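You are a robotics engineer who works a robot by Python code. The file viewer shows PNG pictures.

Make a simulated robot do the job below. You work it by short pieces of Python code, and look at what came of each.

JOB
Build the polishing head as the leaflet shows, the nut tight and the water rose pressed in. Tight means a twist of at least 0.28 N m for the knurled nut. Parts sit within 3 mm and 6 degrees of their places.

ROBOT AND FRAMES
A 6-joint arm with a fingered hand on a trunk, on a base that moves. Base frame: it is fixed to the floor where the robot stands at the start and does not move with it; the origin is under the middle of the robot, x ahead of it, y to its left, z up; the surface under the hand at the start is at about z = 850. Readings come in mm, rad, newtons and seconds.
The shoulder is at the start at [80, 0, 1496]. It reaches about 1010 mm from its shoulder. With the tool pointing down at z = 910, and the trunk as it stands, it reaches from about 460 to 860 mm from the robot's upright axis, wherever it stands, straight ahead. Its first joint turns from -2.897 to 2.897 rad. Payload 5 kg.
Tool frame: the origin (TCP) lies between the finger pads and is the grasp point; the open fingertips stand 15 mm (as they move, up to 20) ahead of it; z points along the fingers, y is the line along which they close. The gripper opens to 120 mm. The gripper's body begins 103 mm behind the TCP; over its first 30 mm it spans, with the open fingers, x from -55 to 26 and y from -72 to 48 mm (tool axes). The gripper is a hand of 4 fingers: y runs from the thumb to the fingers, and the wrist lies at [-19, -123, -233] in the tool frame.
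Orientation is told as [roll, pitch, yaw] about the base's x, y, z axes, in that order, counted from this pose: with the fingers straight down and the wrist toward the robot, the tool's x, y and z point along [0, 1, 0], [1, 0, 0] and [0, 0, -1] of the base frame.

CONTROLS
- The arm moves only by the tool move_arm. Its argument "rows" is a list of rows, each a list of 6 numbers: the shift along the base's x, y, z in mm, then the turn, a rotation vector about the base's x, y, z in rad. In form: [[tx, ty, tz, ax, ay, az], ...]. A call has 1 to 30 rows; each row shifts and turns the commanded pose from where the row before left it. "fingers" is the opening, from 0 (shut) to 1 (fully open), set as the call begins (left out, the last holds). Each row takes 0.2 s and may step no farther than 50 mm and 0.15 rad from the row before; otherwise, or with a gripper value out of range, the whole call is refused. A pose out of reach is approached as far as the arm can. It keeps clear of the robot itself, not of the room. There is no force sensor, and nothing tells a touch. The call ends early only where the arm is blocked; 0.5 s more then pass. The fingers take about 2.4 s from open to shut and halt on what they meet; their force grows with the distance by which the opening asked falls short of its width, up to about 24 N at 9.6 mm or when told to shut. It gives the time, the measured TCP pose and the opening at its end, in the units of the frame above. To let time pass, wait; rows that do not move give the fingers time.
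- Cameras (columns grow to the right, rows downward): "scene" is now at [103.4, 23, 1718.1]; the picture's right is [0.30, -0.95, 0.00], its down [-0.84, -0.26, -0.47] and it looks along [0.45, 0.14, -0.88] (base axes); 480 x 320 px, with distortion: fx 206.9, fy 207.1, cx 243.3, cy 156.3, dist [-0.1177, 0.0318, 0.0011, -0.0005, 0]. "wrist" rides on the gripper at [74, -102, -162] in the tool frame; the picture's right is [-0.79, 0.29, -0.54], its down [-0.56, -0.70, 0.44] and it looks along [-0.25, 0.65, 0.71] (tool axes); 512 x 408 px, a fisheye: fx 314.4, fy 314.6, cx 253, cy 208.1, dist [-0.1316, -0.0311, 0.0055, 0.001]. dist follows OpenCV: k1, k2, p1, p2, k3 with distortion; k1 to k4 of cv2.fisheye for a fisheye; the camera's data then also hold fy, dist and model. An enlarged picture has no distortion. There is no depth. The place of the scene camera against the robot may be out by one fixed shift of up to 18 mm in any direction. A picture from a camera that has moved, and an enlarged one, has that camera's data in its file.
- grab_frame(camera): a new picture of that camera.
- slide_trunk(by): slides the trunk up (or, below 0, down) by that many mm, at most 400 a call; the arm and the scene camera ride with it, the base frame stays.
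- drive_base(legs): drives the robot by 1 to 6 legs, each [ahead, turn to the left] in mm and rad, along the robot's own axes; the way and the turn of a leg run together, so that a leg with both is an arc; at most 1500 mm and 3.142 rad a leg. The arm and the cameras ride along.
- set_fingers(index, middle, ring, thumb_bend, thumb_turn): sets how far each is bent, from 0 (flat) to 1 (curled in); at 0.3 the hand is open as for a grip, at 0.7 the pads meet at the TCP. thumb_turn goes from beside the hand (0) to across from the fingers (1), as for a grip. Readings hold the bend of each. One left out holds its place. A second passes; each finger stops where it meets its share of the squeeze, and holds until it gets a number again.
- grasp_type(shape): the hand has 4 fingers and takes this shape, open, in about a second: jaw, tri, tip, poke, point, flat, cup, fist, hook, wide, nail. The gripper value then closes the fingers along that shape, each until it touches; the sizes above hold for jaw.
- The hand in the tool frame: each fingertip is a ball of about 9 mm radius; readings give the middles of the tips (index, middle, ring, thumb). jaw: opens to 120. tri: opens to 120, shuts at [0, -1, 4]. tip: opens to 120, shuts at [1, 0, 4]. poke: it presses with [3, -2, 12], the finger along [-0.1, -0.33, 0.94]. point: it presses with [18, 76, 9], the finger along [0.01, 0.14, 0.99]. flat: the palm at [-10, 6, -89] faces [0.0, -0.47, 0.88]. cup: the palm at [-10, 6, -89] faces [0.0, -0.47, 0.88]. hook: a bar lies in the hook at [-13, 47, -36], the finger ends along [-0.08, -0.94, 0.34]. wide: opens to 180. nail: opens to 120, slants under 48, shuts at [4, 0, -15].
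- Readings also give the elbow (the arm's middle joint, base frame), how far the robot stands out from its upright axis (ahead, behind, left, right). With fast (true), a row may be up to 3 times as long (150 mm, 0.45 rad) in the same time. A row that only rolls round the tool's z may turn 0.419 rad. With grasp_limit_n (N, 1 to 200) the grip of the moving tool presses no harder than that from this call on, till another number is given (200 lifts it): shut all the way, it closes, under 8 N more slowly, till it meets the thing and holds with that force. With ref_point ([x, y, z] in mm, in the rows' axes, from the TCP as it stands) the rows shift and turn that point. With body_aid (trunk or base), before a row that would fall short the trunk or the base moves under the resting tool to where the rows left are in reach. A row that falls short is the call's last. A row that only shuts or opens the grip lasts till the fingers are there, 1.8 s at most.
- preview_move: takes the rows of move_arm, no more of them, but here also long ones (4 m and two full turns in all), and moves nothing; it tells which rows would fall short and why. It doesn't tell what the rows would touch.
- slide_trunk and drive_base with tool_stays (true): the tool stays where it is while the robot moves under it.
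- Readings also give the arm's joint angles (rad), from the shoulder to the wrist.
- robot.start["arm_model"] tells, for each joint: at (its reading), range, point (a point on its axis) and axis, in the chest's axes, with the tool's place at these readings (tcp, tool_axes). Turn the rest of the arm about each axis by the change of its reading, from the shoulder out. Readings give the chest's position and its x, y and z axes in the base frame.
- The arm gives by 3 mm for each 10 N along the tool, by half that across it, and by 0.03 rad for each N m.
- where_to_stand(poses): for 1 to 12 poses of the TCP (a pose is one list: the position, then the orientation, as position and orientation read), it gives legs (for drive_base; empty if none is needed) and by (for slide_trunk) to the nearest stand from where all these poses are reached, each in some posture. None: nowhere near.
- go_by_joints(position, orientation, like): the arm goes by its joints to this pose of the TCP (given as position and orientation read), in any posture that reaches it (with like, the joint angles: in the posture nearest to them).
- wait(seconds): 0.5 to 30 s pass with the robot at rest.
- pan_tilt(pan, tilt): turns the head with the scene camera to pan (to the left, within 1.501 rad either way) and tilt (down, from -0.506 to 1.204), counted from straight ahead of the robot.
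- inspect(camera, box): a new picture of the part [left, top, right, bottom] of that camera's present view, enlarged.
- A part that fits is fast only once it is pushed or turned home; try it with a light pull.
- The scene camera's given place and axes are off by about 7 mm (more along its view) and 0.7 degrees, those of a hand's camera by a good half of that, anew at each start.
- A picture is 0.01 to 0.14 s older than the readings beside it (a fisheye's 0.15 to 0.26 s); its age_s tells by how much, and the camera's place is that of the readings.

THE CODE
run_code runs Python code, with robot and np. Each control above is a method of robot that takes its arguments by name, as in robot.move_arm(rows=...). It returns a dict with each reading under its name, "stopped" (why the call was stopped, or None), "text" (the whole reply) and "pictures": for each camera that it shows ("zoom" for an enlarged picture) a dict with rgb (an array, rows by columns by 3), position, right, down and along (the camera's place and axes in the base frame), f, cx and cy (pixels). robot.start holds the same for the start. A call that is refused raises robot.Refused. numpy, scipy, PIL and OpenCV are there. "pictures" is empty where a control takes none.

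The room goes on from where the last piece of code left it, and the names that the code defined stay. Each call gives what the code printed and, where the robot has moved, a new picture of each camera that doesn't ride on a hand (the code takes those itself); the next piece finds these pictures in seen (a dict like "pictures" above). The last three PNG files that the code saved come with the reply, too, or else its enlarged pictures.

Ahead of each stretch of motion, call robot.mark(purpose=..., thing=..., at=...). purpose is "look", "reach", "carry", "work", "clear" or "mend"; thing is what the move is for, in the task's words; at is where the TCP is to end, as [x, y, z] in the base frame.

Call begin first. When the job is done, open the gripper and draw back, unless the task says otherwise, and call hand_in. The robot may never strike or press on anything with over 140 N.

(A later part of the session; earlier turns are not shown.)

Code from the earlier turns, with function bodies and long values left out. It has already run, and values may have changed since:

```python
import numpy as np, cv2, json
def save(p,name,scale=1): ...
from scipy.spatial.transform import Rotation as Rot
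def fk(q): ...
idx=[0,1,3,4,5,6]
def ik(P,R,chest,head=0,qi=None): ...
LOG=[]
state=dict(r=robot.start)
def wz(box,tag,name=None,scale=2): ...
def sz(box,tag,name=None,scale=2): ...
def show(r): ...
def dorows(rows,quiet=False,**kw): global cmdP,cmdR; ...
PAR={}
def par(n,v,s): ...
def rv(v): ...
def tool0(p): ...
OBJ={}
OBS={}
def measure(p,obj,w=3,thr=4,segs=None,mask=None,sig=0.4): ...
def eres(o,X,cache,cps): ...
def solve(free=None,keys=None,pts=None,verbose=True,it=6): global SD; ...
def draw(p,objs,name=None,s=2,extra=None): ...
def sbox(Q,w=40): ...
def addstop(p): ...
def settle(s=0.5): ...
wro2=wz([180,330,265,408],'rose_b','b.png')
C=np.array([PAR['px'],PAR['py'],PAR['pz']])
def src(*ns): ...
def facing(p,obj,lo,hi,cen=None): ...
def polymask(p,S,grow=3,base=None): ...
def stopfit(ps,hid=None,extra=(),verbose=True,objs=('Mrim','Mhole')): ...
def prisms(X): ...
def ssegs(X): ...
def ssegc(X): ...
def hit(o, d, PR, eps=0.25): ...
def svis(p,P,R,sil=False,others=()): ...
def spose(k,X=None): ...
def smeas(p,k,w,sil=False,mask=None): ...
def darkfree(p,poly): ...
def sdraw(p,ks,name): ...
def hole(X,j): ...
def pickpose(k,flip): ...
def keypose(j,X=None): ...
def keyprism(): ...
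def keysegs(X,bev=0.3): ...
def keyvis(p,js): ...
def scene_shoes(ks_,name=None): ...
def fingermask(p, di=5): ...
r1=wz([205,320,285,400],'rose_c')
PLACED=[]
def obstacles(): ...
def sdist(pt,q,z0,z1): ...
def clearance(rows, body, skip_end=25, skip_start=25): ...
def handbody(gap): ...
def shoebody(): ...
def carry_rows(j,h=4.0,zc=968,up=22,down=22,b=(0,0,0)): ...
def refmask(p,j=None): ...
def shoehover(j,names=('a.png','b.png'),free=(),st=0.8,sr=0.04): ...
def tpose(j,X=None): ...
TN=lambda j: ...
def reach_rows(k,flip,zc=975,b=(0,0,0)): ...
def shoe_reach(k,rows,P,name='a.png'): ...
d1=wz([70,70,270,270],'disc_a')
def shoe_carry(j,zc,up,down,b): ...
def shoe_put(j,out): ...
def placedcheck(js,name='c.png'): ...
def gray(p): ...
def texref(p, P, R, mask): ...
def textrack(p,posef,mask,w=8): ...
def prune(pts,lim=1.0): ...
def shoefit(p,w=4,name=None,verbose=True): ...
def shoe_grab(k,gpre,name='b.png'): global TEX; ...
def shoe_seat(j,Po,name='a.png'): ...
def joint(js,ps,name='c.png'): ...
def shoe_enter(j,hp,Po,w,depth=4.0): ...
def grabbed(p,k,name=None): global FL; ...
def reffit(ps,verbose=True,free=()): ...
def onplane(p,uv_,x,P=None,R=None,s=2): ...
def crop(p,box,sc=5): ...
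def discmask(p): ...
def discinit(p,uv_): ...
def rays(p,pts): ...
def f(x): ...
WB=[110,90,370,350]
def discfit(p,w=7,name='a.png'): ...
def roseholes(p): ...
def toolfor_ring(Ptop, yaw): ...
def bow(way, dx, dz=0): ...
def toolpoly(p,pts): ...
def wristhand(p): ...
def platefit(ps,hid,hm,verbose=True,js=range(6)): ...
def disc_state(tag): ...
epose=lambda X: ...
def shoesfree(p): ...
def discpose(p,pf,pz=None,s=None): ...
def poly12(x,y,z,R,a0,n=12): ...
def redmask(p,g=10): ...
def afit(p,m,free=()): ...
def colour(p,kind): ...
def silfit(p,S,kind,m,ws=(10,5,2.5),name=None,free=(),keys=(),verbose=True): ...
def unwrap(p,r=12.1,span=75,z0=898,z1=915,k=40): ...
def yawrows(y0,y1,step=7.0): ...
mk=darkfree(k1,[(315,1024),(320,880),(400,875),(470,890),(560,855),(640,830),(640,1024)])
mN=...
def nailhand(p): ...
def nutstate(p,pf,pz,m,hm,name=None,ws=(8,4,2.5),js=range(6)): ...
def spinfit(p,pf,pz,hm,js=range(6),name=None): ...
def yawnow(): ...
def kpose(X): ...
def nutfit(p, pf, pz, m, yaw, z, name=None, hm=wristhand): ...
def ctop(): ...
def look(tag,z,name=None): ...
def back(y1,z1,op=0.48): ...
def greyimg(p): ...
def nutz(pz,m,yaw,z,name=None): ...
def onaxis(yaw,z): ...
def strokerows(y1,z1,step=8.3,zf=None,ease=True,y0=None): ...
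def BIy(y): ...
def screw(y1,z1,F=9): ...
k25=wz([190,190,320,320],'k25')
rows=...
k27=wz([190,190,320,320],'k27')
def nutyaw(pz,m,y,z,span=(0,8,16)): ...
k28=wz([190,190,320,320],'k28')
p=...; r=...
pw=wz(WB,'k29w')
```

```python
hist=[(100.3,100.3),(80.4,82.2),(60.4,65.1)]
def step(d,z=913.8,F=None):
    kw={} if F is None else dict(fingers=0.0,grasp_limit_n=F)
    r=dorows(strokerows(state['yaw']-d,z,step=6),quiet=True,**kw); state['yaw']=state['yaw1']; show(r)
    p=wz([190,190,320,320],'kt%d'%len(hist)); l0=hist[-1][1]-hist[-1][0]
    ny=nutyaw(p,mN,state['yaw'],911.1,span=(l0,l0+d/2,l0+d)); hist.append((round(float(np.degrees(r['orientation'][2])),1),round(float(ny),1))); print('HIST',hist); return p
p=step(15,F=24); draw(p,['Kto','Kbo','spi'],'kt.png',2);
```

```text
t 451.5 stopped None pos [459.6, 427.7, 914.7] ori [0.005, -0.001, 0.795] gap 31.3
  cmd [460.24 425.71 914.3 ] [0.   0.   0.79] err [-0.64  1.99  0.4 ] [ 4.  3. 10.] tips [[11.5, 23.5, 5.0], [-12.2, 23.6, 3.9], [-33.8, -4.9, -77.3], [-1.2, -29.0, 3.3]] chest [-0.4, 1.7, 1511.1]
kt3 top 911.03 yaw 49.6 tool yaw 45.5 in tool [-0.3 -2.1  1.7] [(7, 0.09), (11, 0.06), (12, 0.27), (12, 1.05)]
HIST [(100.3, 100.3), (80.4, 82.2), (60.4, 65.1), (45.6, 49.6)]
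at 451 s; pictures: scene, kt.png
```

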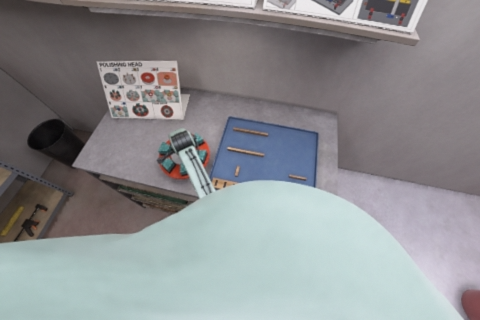

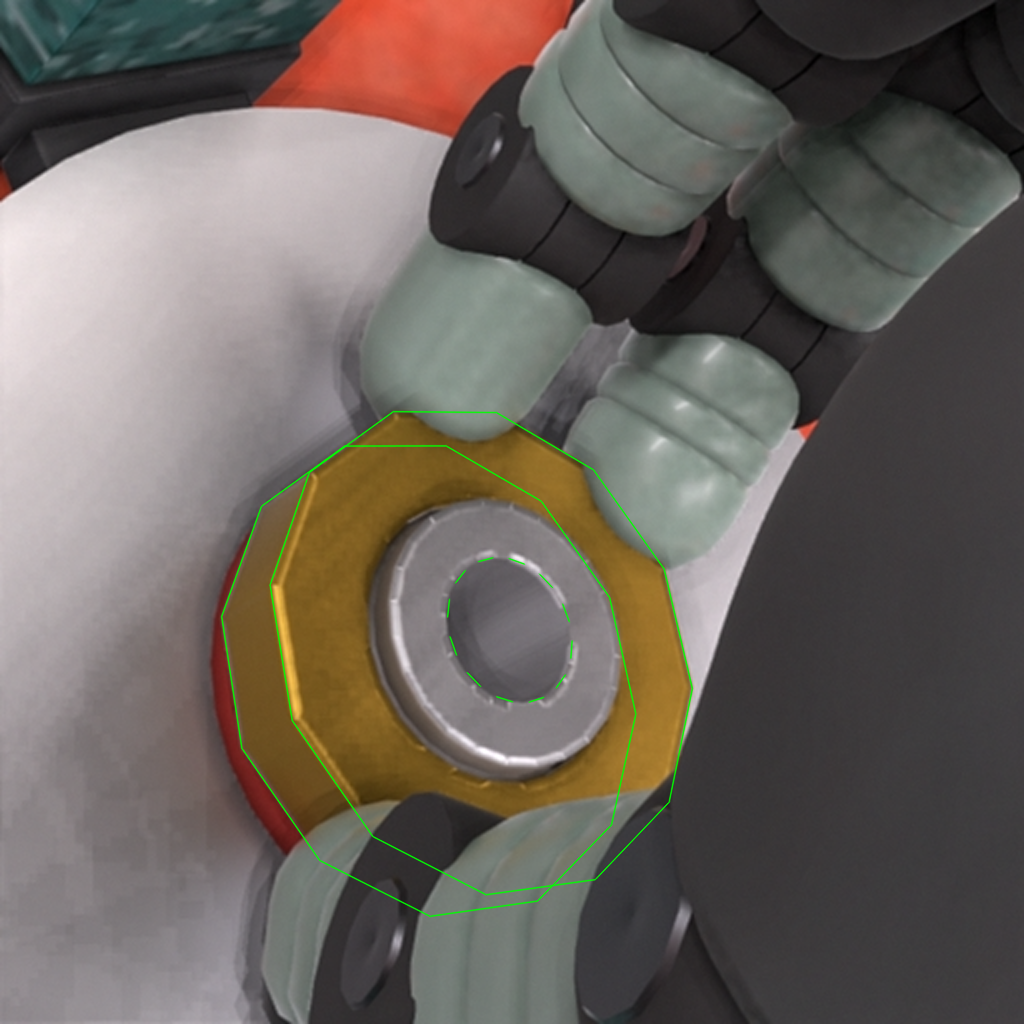

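```python
p=step(20); draw(p,['Kto','Kbo','spi'],'kt.png',2); pw=wz(WB,'k29w'); draw(pw,['Mrim']+['ts%d'%i for i in range(6)],'k29w.png',2);
```

```text
t 452.7 stopped None pos [459.5, 428.0, 914.6] ori [0.006, -0.005, 0.451] gap 31.3
  cmd [460.45 425.35 914.3 ] [0.   0.   0.44] err [-0.95  2.65  0.3 ] [ 8. -2. 15.] tips [[11.5, 23.5, 5.0], [-12.0, 25.0, 5.0], [-33.8, -4.9, -77.3], [-1.9, -29.4, 2.9]] chest [-0.6, 2.0, 1511.1]
kt4 top 911.15 yaw 33.0 tool yaw 25.9 in tool [-0.7 -2.1  1.9] [(7, 0.02), (11, 0.07), (12, 0.68), (12, 0.57)]
HIST [(100.3, 100.3), (80.4, 82.2), (60.4, 65.1), (45.6, 49.6), (25.8, 33.0)]
at 453 s; pictures: scene, kt.png, k29w.png
```

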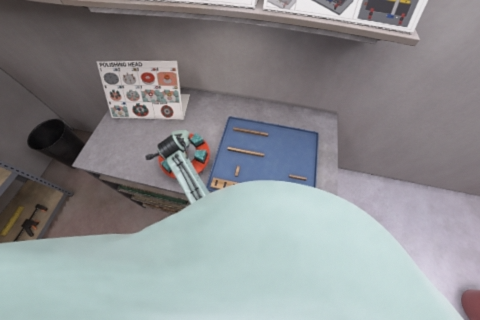

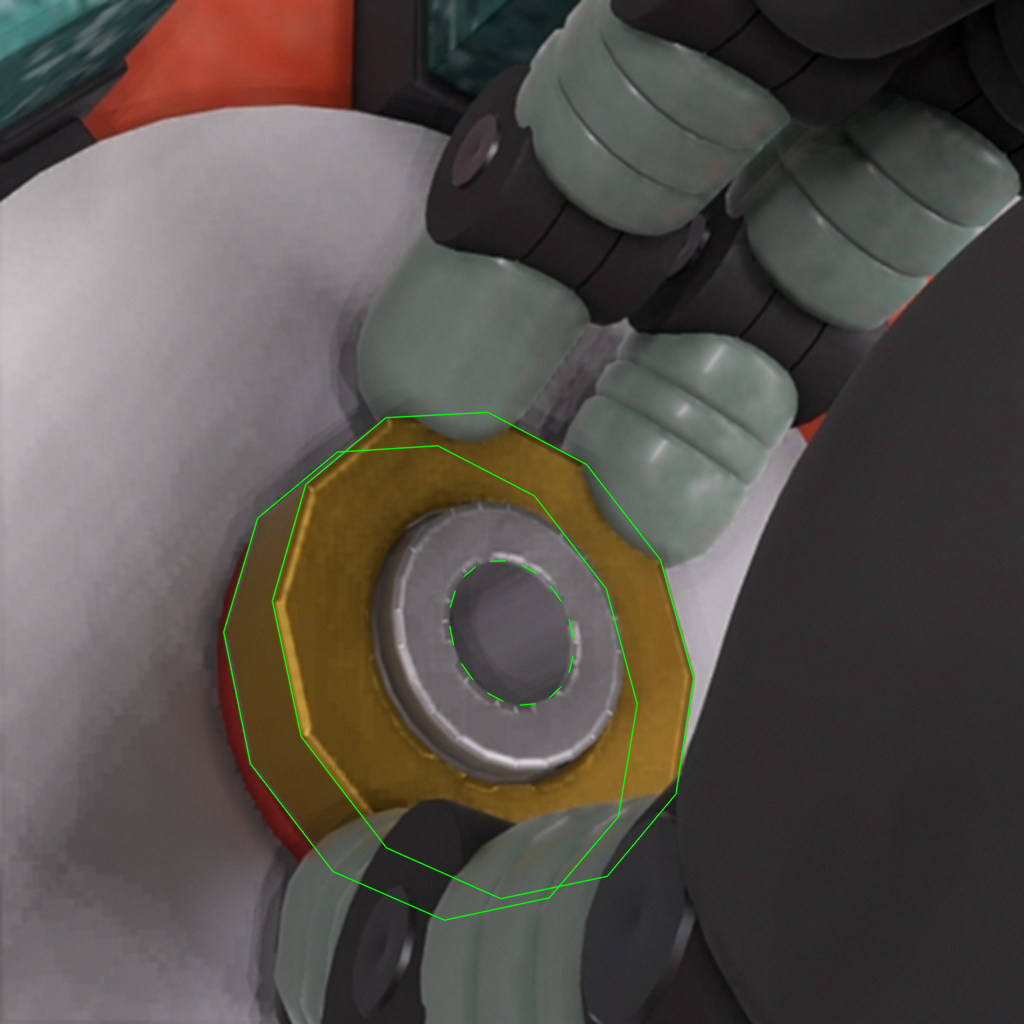

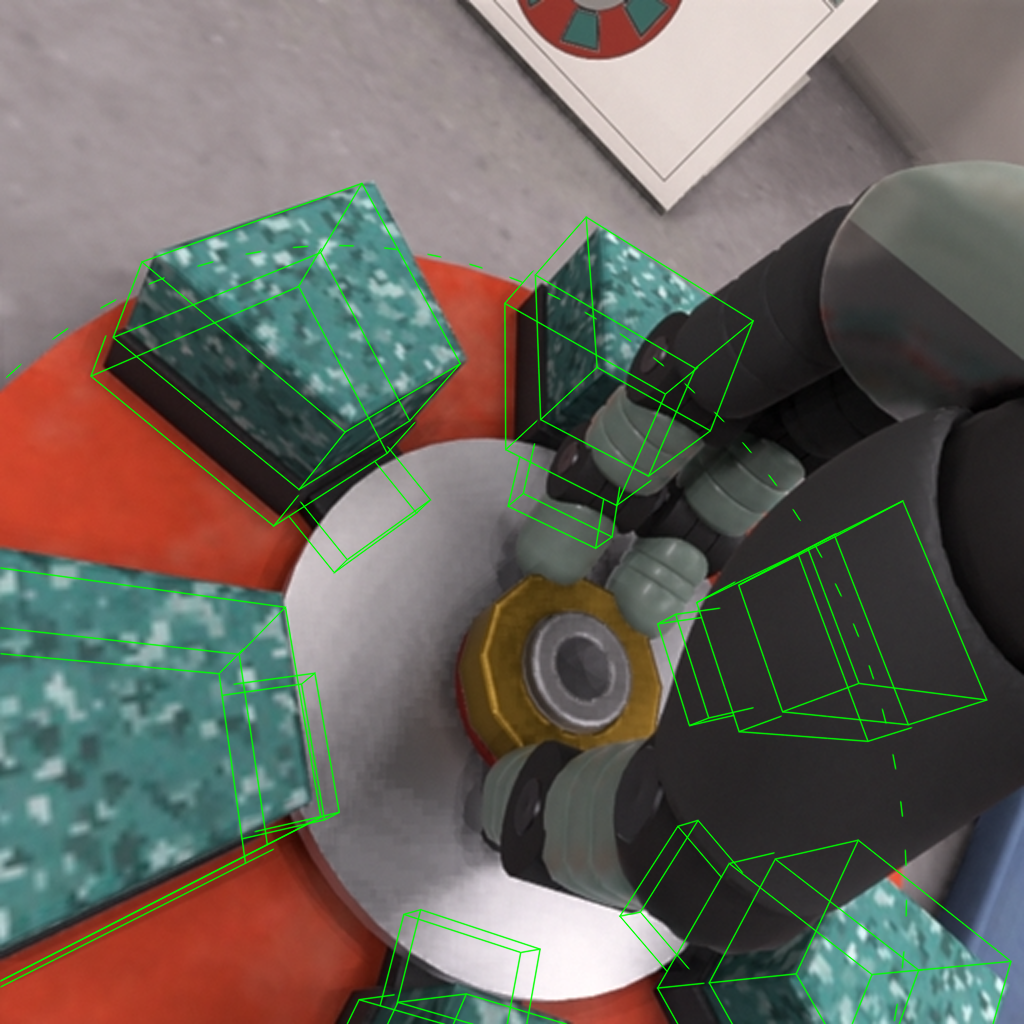

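```python
par('Ga',0,0.1); par('Gx',0,1.5); par('Gy',0,1.5)
def G(S,X): return (S-C)@rv([0,0,X['Ga']]).T+C+[X['Gx'],X['Gy'],0]
for i in range(6): OBJ['gs%d'%i]=lambda X,i=i: G(OBJ['ts%d'%i](X),X)
OBJ['gM']=lambda X: G(OBJ['Mrim'](X),X)
def headturn(p,m,js,a0=0,name=None,each=True,ws=(6,4,2.5)):
    par('Ga',a0,0.1); par('Gx',0,1.5); par('Gy',0,1.5); addstop(p)
    for w in ws:
        ks=[]
        for j in js:
            measure(p,'gs%d'%j,w=w,segs=svis(p,*tpose(j),sil=True,others=[tpose(i) for i in PLACED if i!=j]),mask=m,sig=0.6); ks.append((p['i'],'gs%d'%j))
        ks=[k for k in ks if len(OBS[k]['seg'])]
        solve(['Ga','Gx','Gy'],ks,[],verbose=False)
    out=(np.degrees(PAR['Ga']),PAR['Gx'],PAR['Gy']); print(p['tag'],'head turn %.2f deg, shift %.1f %.1f'%out)
    if name: draw(p,['gs%d'%j for j in js]+['gM'],name,2)
    for j in js: OBS.pop((p['i'],'gs%d'%j),None)
    return out
headturn(pw,wristhand(pw),range(6),-0.03,'k29w.png')
s38=sz(sbox(C+[0,0,15],45),'s38'); draw(s38,['Mrim']+['ts%d'%i for i in (0,4,5)],'s38.png',2)
for p_ in LOG:
    if p_['tag'] in('k29w','k15','k3'): headturn(p_,wristhand(p_),range(6),0 if p_ is not pw else -0.03)
```

```text
k29w head turn -2.21 deg, shift -0.7 -0.0
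k3 head turn 0.11 deg, shift -0.7 0.1
k15 head turn 0.25 deg, shift -0.2 0.2
k29w head turn -0.75 deg, shift 0.1 0.9
k29w head turn -2.21 deg, shift -0.7 -0.0
at 453 s; pictures: k29w.png, s38.png
```

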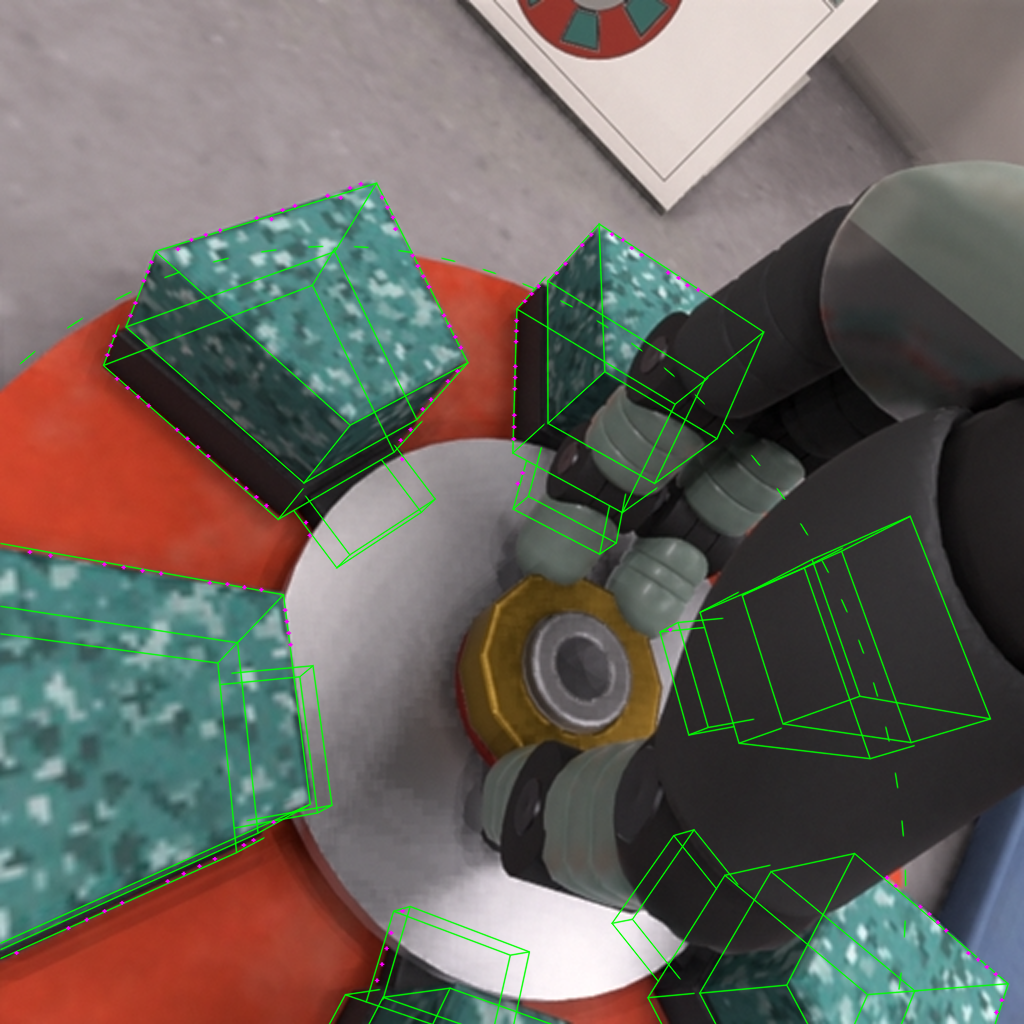

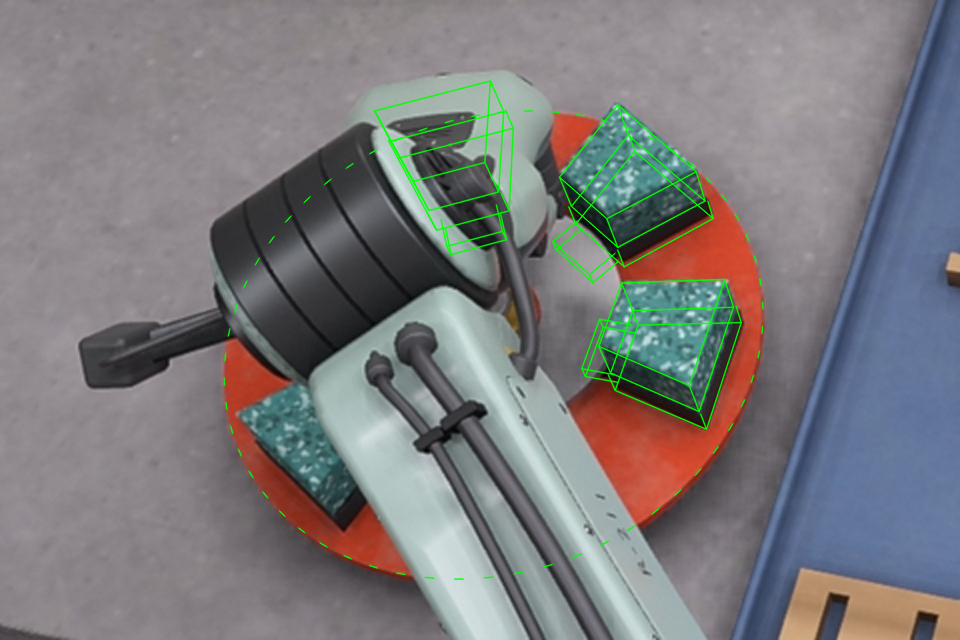

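```python
settle(0.6)
p=wz([190,190,320,320],'kt5'); ny=nutyaw(p,mN,state['yaw'],911.1,span=(7,)); draw(p,['Kto','Kbo','spi'],'kt.png',2)
pw=wz(WB,'kt5w'); headturn(pw,wristhand(pw),range(6),-0.01);
```

```text
t 453.3 stopped None pos [459.6, 427.9, 914.6] ori [0.004, -0.003, 0.453] gap 31.3
  cmd [460.45 425.35 914.3 ] [0.   0.   0.44] err [-0.85  2.55  0.3 ] [ 5. -1. 17.] tips [[11.5, 23.5, 5.0], [-12.0, 25.0, 5.0], [-33.8, -4.9, -77.3], [-1.9, -29.4, 2.9]] chest [-0.4, 1.9, 1511.1]
kt5 top 911.17 yaw 32.9 tool yaw 25.9 in tool [-0.6 -2.1  2.2] [(7, 0.07), (11, 0.15), (12, 0.93), (11, 0.46)]
kt5w head turn -0.07 deg, shift -0.7 -0.0
at 453 s; pictures: scene, kt.png
```

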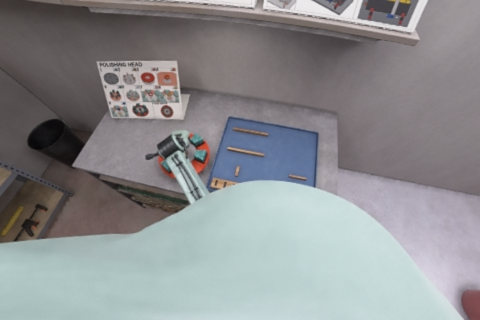

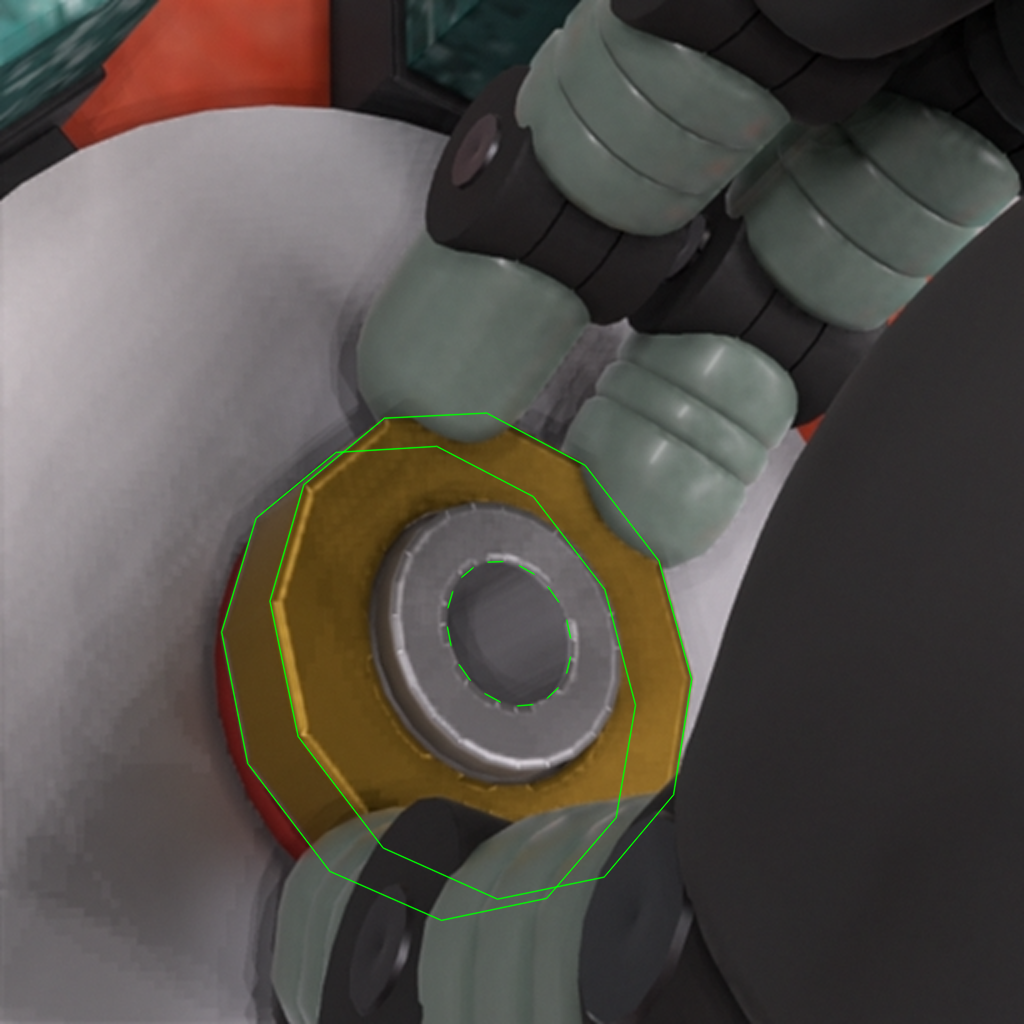

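```python
r=dorows(strokerows(state['yaw']-10,913.8,step=5),quiet=True); state['yaw']=state['yaw1']; settle()
p=wz([190,190,320,320],'kt6'); ny=nutyaw(p,mN,state['yaw'],911.1,span=(7,12,17)); draw(p,['Kto','Kbo','spi'],'kt.png',2)
pw=wz(WB,'kt6w'); headturn(pw,wristhand(pw),range(6),0);
```

```text
t 454.7 stopped None pos [459.7, 427.7, 914.6] ori [0.007, -0.001, 0.278] gap 30.9
  cmd [460.5  425.14 914.3 ] [0.   0.   0.26] err [-0.8   2.56  0.3 ] [ 7.  1. 16.] tips [[13.0, 22.6, 4.5], [-11.8, 24.5, 4.5], [-33.8, -4.9, -77.3], [-0.3, -29.1, 2.5]] chest [-0.1, 1.8, 1511.1]
kt6 top 911.32 yaw 23.5 tool yaw 16.0 in tool [-0.5 -1.9  2.2] [(8, 0.13), (11, 0.12), (12, 0.35), (11, 0.4)]
kt6w head turn -0.22 deg, shift -0.7 -0.1
at 455 s; pictures: scene, kt.png
```

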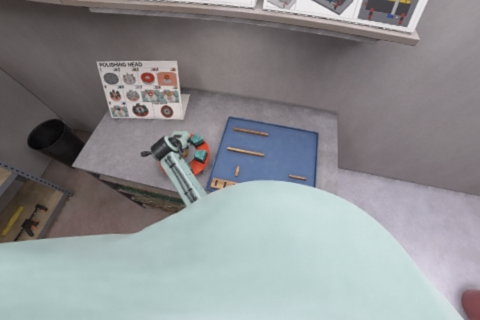

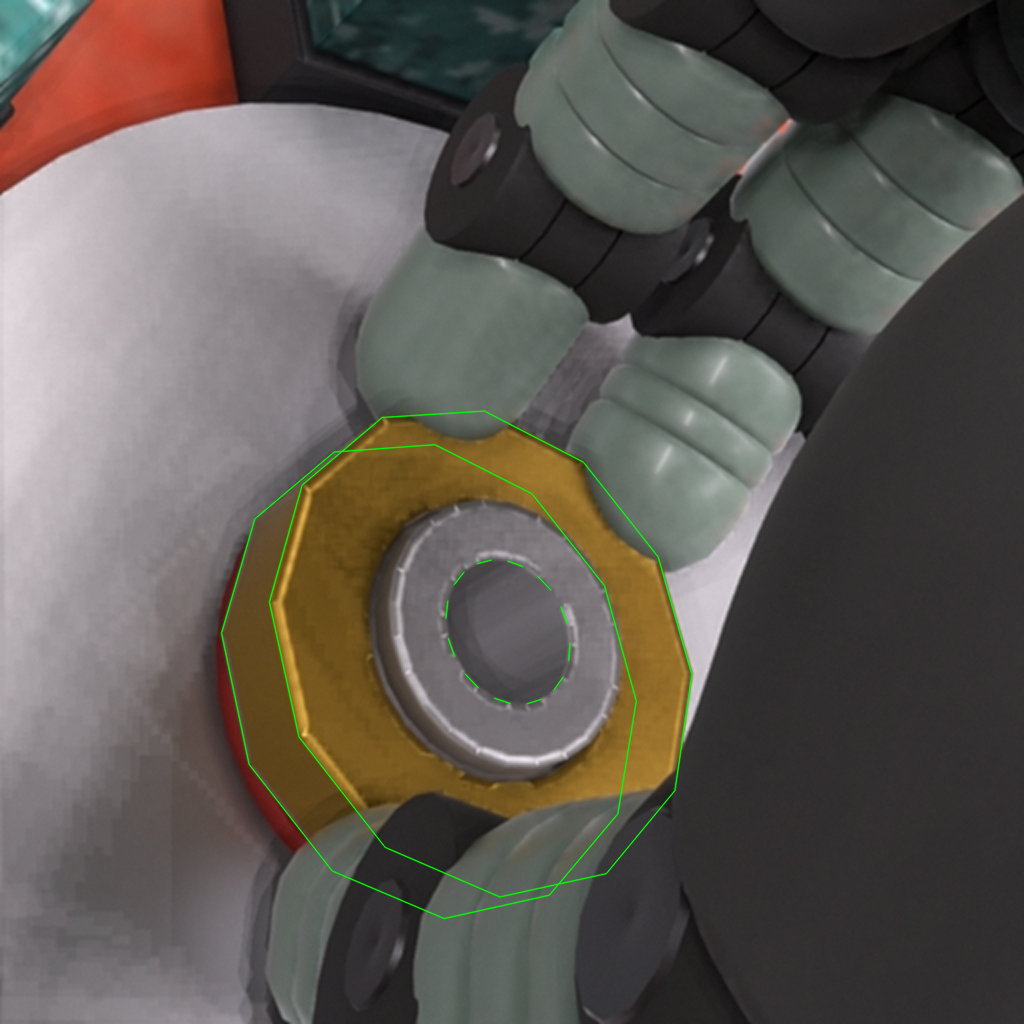

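```python
hist=[(26.0,32.9),(16.0,23.5)]
def step(d,z=913.9):
    r=dorows(strokerows(state['yaw']-d,z,step=5),quiet=True); state['yaw']=state['yaw1']; r=settle()
    p=wz([190,190,320,320],'kt%d'%(len(hist)+10)); l0=hist[-1][1]-hist[-1][0]
    ny=nutyaw(p,mN,state['yaw'],911.1,span=(l0,l0+d/2,l0+d)); hist.append((round(float(np.degrees(r['orientation'][2])),1),round(float(ny),1))); print('HIST',hist)
    draw(p,['Kto','Kbo','spi'],'kt.png',2); pw=wz(WB,'ktw'); headturn(pw,wristhand(pw),range(6),0); return p
p=step(15)
```

```text
t 456.3 stopped None pos [459.9, 427.9, 914.7] ori [0.006, 0.001, 0.016] gap 30.8
  cmd [460.52 424.83 914.4 ] [-0.  0. -0.] err [-0.62  3.07  0.3 ] [ 6.  1. 16.] tips [[12.5, 23.6, 5.0], [-11.3, 24.5, 4.9], [-33.8, -4.9, -77.3], [-0.3, -29.1, 2.5]] chest [0.7, 1.1, 1511.4]
kt12 top 911.45 yaw 9.8 tool yaw 1.0 in tool [-1.  -1.8  2.7] [(8, 0.27), (10, 0.15), (12, 0.18), (9, 1.3)]
HIST [(26.0, 32.9), (16.0, 23.5), (0.9, 9.8)]
ktw head turn 0.18 deg, shift -0.1 -0.1
at 456 s; pictures: scene, kt.png
```

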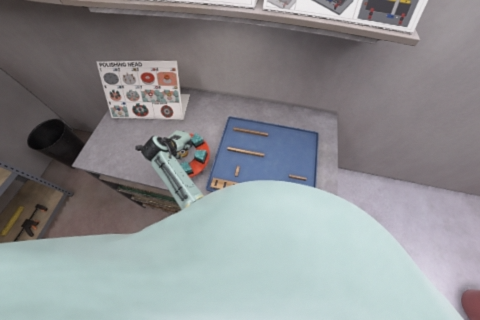

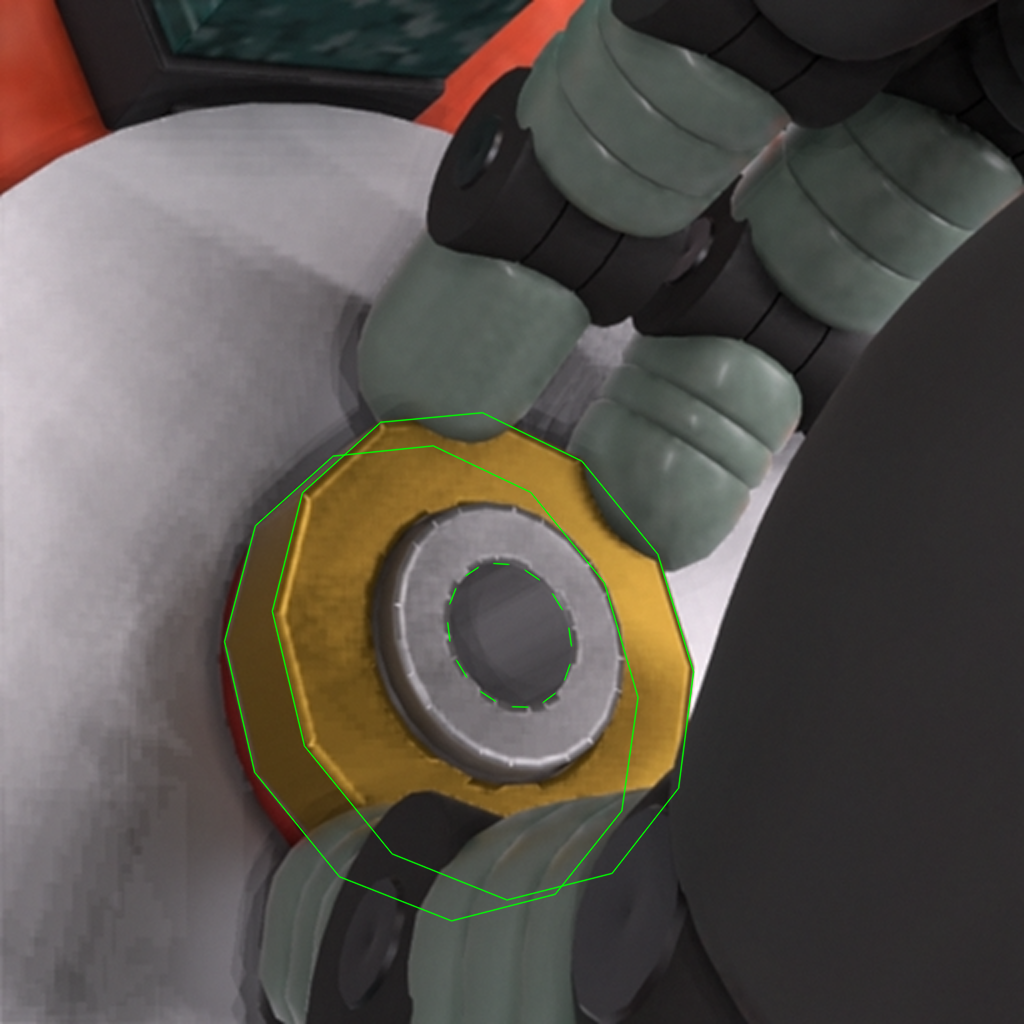

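```python
p=step(20)
```

```text
t 458.3 stopped None pos [463.5, 432.5, 916.4] ori [0.014, 0.003, -0.344] gap 28.7
  cmd [460.41 424.43 914.4 ] [ 0.    0.   -0.35] err [3.09 8.07 2.  ] [14. -2.  5.] tips [[11.7, 18.9, 3.6], [-11.0, 25.0, 4.7], [-33.8, -4.9, -77.3], [12.0, -21.7, 2.2]] chest [1.5, 3.3, 1511.9]
kt13 top 911.68 yaw 1.6 tool yaw -19.7 in tool [-7.7 -0.2  7.4] [(8, 0.34), (5, 0.62), (6, 0.98), (8, 0.56)]
HIST [(26.0, 32.9), (16.0, 23.5), (0.9, 9.8), (-19.7, 1.6)]
ktw head turn 0.60 deg, shift 0.3 0.2
at 458 s; pictures: scene, kt.png
```

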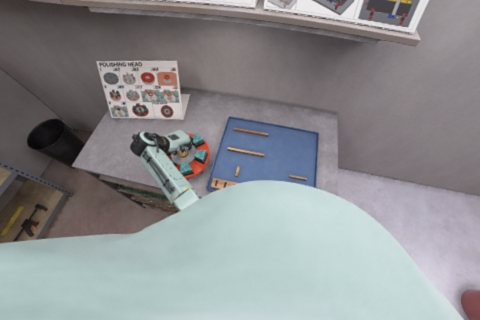

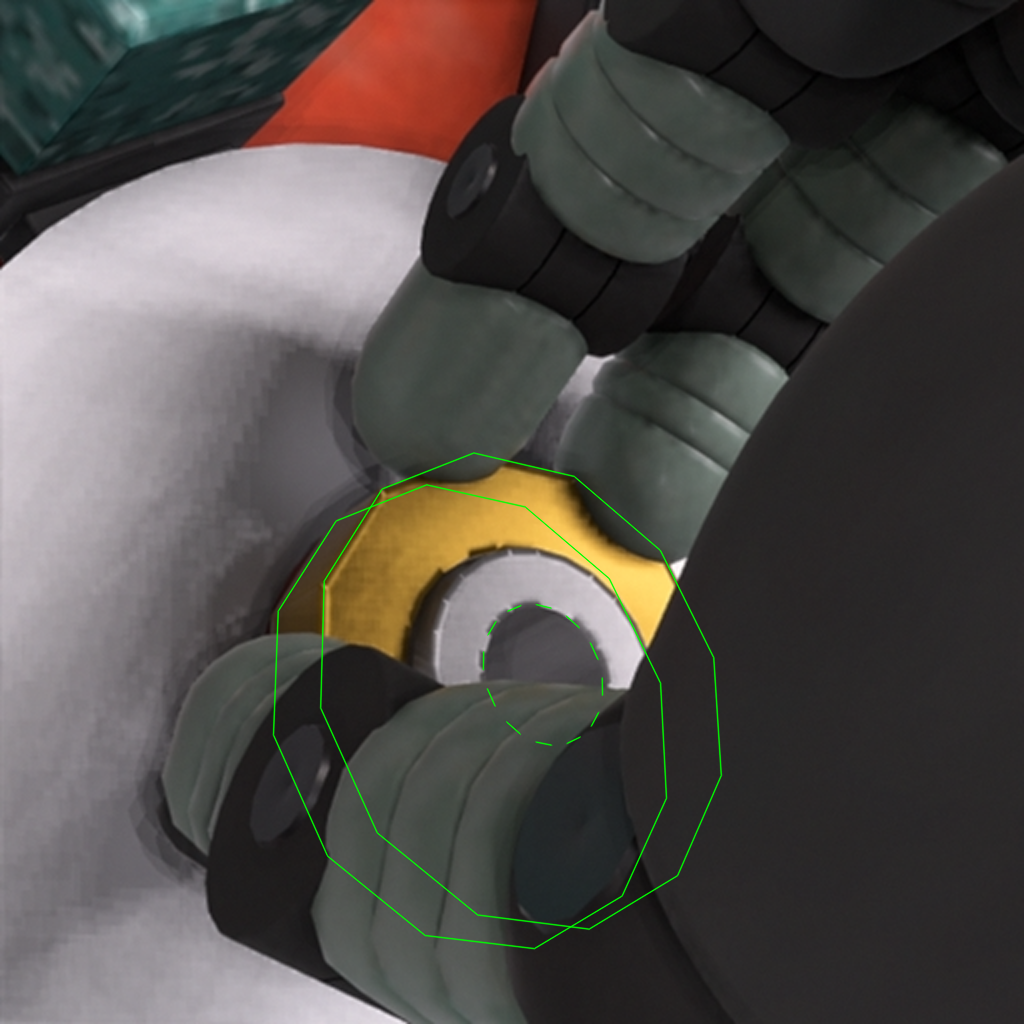

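```python
robot.mark(purpose='clear',thing='knurled nut',at=[460.,425.,950.])
dorows([[0]*6],quiet=True,fingers=0.48); settle()
p=wz([190,190,320,320],'kt20'); ny=nutyaw(p,mk,state['yaw'],911.1,span=(0,10,20)); draw(p,['Kto','Kbo','spi'],'kt.png',2)
pw=wz(WB,'ktw20'); headturn(pw,wristhand(pw),range(6),0,'ktw.png');
```

```text
t 460.5 stopped None pos [459.3, 425.4, 914.5] ori [0.0, -0.001, -0.351] gap 57.6
  cmd [460.41 424.43 914.4 ] [ 0.    0.   -0.35] err [-1.11  0.97  0.1 ] [-0. -1. -2.] tips [[11.1, 38.1, 5.1], [-11.3, 36.8, 4.7], [-33.0, -9.0, -66.4], [0.3, -39.2, 4.0]] chest [-1.2, 0.8, 1511.4]
kt20 top 911.36 yaw -27.7 tool yaw -20.0 in tool [ 1.3 -0.8  2.5] [(27, 0.18), (14, 0.21), (12, 0.24), (7, 1.36)]
ktw20 head turn 0.57 deg, shift 0.3 -0.1
at 460 s; pictures: scene, kt.png, ktw.png
```

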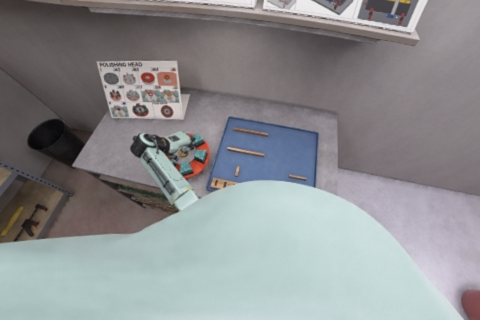

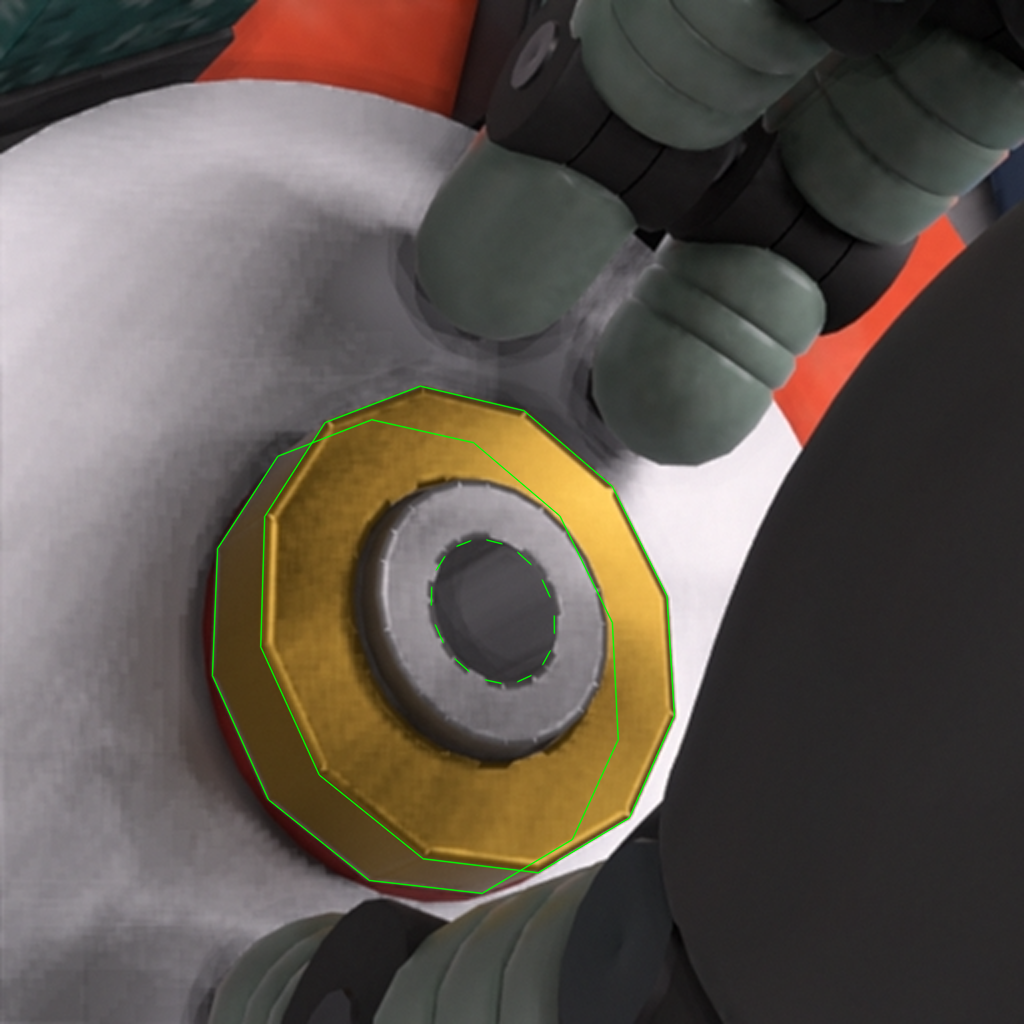

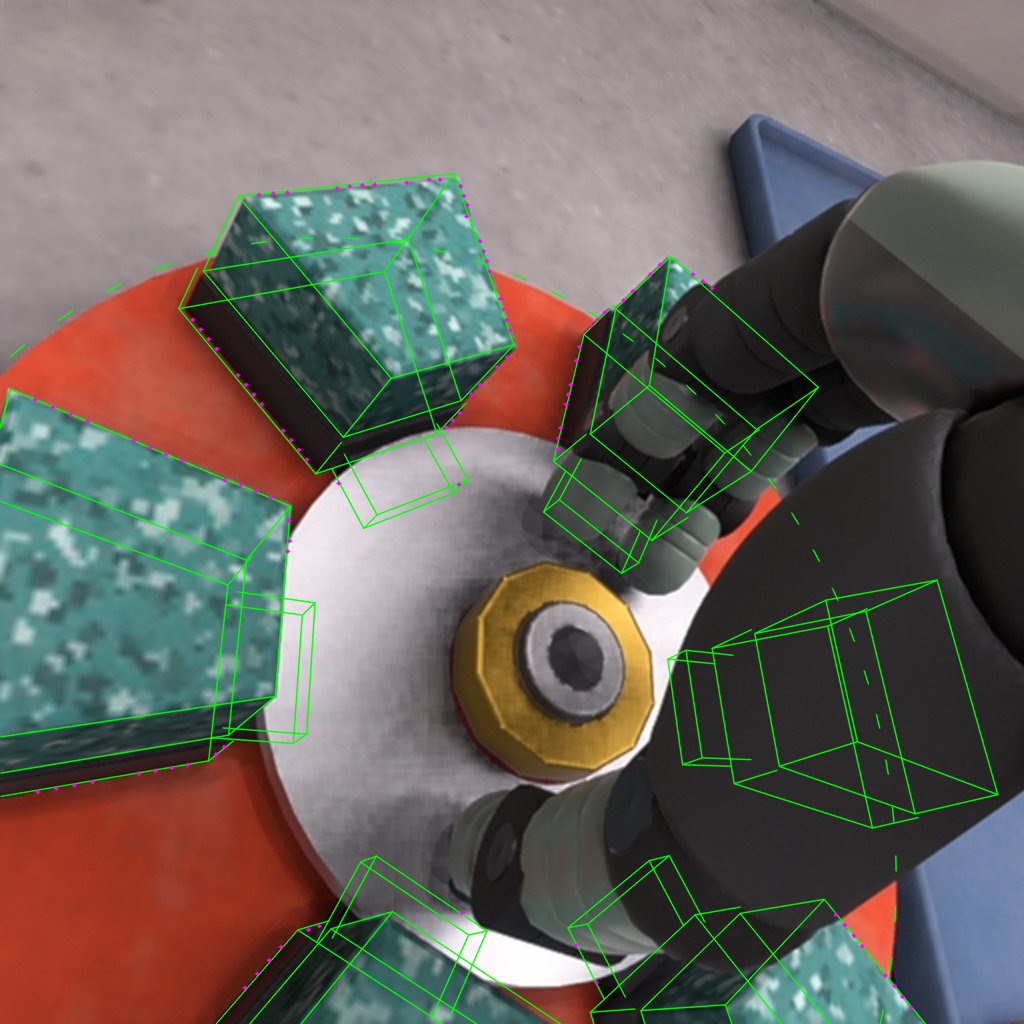

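```python
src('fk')
seen_t=set()
def jac(q,ch):
    p0,r0,_=fk(q); J=np.zeros((6,7))
    for j in range(7):
        d=q.copy(); d[j]+=1e-5; p1,r1,_=fk(d); J[:3,j]=(p1-p0)/1e-5/1000; J[3:,j]=Rot.from_matrix(r1@r0.T).as_rotvec()/1e-5
    return J
DAT=[]
for p in LOG:
    if p['t']>359 and p['t'] not in seen_t and p['cam']=='wrist':
        seen_t.add(p['t']); J=jac(p['q'],p['chest'])[:,idx]
        P,R=tool0(p); e=np.r_[(P-p['cmdP'])/1000,Rot.from_matrix(R@p['cmdR'].T).as_rotvec()]
        qc,_=ik(p['cmdP'],p['cmdR'],[-0.4,0.2,p['chest'][2]],qi=p['q'])
        print('%-7s t%.1f yaw %6.1f'%(p['tag'],p['t'],np.degrees(p['ori'][2])),'e',np.round(e*1000,1),'dq',np.round((p['q']-qc)[idx]*1000).astype(int),'chest',p['chest'][:2])
        DAT.append((p['tag'],J,e,(p['q']-qc)[idx]))
```

```text
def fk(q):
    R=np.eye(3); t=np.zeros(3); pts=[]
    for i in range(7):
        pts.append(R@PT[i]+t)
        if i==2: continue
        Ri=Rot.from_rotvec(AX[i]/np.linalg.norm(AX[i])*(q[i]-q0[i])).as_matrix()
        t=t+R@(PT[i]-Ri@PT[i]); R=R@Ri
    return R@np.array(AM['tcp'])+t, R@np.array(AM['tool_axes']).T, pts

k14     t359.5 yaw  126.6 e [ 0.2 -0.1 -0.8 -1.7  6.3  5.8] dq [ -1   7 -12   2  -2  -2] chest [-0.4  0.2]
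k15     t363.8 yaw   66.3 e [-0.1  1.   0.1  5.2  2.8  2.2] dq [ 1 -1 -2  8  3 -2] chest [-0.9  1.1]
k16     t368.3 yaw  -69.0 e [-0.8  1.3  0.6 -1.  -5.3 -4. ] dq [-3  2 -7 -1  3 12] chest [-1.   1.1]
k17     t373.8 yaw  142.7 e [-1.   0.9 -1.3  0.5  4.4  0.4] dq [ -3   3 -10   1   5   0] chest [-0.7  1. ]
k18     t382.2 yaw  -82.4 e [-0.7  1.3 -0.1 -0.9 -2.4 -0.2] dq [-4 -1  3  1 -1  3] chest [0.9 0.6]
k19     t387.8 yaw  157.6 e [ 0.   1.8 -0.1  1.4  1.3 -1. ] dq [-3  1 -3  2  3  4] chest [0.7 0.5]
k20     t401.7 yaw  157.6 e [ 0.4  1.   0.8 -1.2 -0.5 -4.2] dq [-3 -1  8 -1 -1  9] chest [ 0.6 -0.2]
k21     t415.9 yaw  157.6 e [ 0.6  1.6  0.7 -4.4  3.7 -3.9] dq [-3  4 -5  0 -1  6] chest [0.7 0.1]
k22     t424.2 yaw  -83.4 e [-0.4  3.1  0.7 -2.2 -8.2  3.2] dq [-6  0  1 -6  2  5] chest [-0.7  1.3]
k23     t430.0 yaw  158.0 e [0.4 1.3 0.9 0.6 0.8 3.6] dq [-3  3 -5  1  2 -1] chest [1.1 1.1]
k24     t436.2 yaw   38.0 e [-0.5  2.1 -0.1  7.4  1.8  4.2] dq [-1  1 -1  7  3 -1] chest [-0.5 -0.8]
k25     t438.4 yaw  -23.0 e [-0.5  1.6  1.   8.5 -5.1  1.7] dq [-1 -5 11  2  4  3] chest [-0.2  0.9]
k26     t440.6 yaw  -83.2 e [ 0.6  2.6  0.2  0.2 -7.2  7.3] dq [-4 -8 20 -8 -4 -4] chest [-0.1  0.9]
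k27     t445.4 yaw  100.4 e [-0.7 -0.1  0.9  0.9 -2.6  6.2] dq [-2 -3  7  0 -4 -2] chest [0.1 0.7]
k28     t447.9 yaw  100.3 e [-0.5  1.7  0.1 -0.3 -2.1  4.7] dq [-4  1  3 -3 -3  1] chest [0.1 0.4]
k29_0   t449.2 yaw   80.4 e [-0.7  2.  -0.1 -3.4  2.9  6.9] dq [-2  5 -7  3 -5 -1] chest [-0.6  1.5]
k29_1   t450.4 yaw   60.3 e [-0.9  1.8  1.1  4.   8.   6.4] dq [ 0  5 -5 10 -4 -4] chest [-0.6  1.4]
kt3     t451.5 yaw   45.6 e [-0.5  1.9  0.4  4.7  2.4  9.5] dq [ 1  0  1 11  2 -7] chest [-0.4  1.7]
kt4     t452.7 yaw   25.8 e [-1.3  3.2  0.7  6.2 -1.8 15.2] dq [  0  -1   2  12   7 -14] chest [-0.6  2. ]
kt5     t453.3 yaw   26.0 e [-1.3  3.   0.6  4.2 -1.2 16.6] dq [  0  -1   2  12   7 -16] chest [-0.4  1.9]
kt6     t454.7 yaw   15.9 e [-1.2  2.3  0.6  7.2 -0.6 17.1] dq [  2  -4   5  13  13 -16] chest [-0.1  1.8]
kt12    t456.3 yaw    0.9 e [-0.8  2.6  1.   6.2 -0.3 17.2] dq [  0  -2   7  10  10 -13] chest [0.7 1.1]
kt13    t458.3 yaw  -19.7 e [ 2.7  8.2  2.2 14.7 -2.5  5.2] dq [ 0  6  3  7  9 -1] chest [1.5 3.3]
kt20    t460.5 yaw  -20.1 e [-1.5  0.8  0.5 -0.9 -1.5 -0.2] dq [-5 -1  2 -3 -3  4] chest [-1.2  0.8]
at 460 s; pictures: none, as the robot has not moved
```

```python
print([(p['tag'],p['t'],np.round(p['tcp'])) for p in LOG if 'ro' in p['tag'] or p['tag'] in('r1','d1')])
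save(r1,'r1.png',2); save(wro2,'wro2.png',2); save(d1,'d1.png',2)
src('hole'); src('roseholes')
```

```text
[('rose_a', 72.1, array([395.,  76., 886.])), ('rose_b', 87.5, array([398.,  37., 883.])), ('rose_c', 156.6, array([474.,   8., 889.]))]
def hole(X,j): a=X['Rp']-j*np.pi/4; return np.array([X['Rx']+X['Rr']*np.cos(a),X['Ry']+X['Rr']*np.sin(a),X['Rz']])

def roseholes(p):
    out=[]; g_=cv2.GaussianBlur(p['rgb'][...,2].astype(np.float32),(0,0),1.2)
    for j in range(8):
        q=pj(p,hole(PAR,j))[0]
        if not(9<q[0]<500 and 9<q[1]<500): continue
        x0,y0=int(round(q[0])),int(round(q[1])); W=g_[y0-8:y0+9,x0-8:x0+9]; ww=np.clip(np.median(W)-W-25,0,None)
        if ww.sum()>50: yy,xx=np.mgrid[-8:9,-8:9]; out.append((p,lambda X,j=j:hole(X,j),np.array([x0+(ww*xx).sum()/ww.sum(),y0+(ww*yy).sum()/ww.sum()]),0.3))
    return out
at 460 s; pictures: r1.png, wro2.png, d1.png
```

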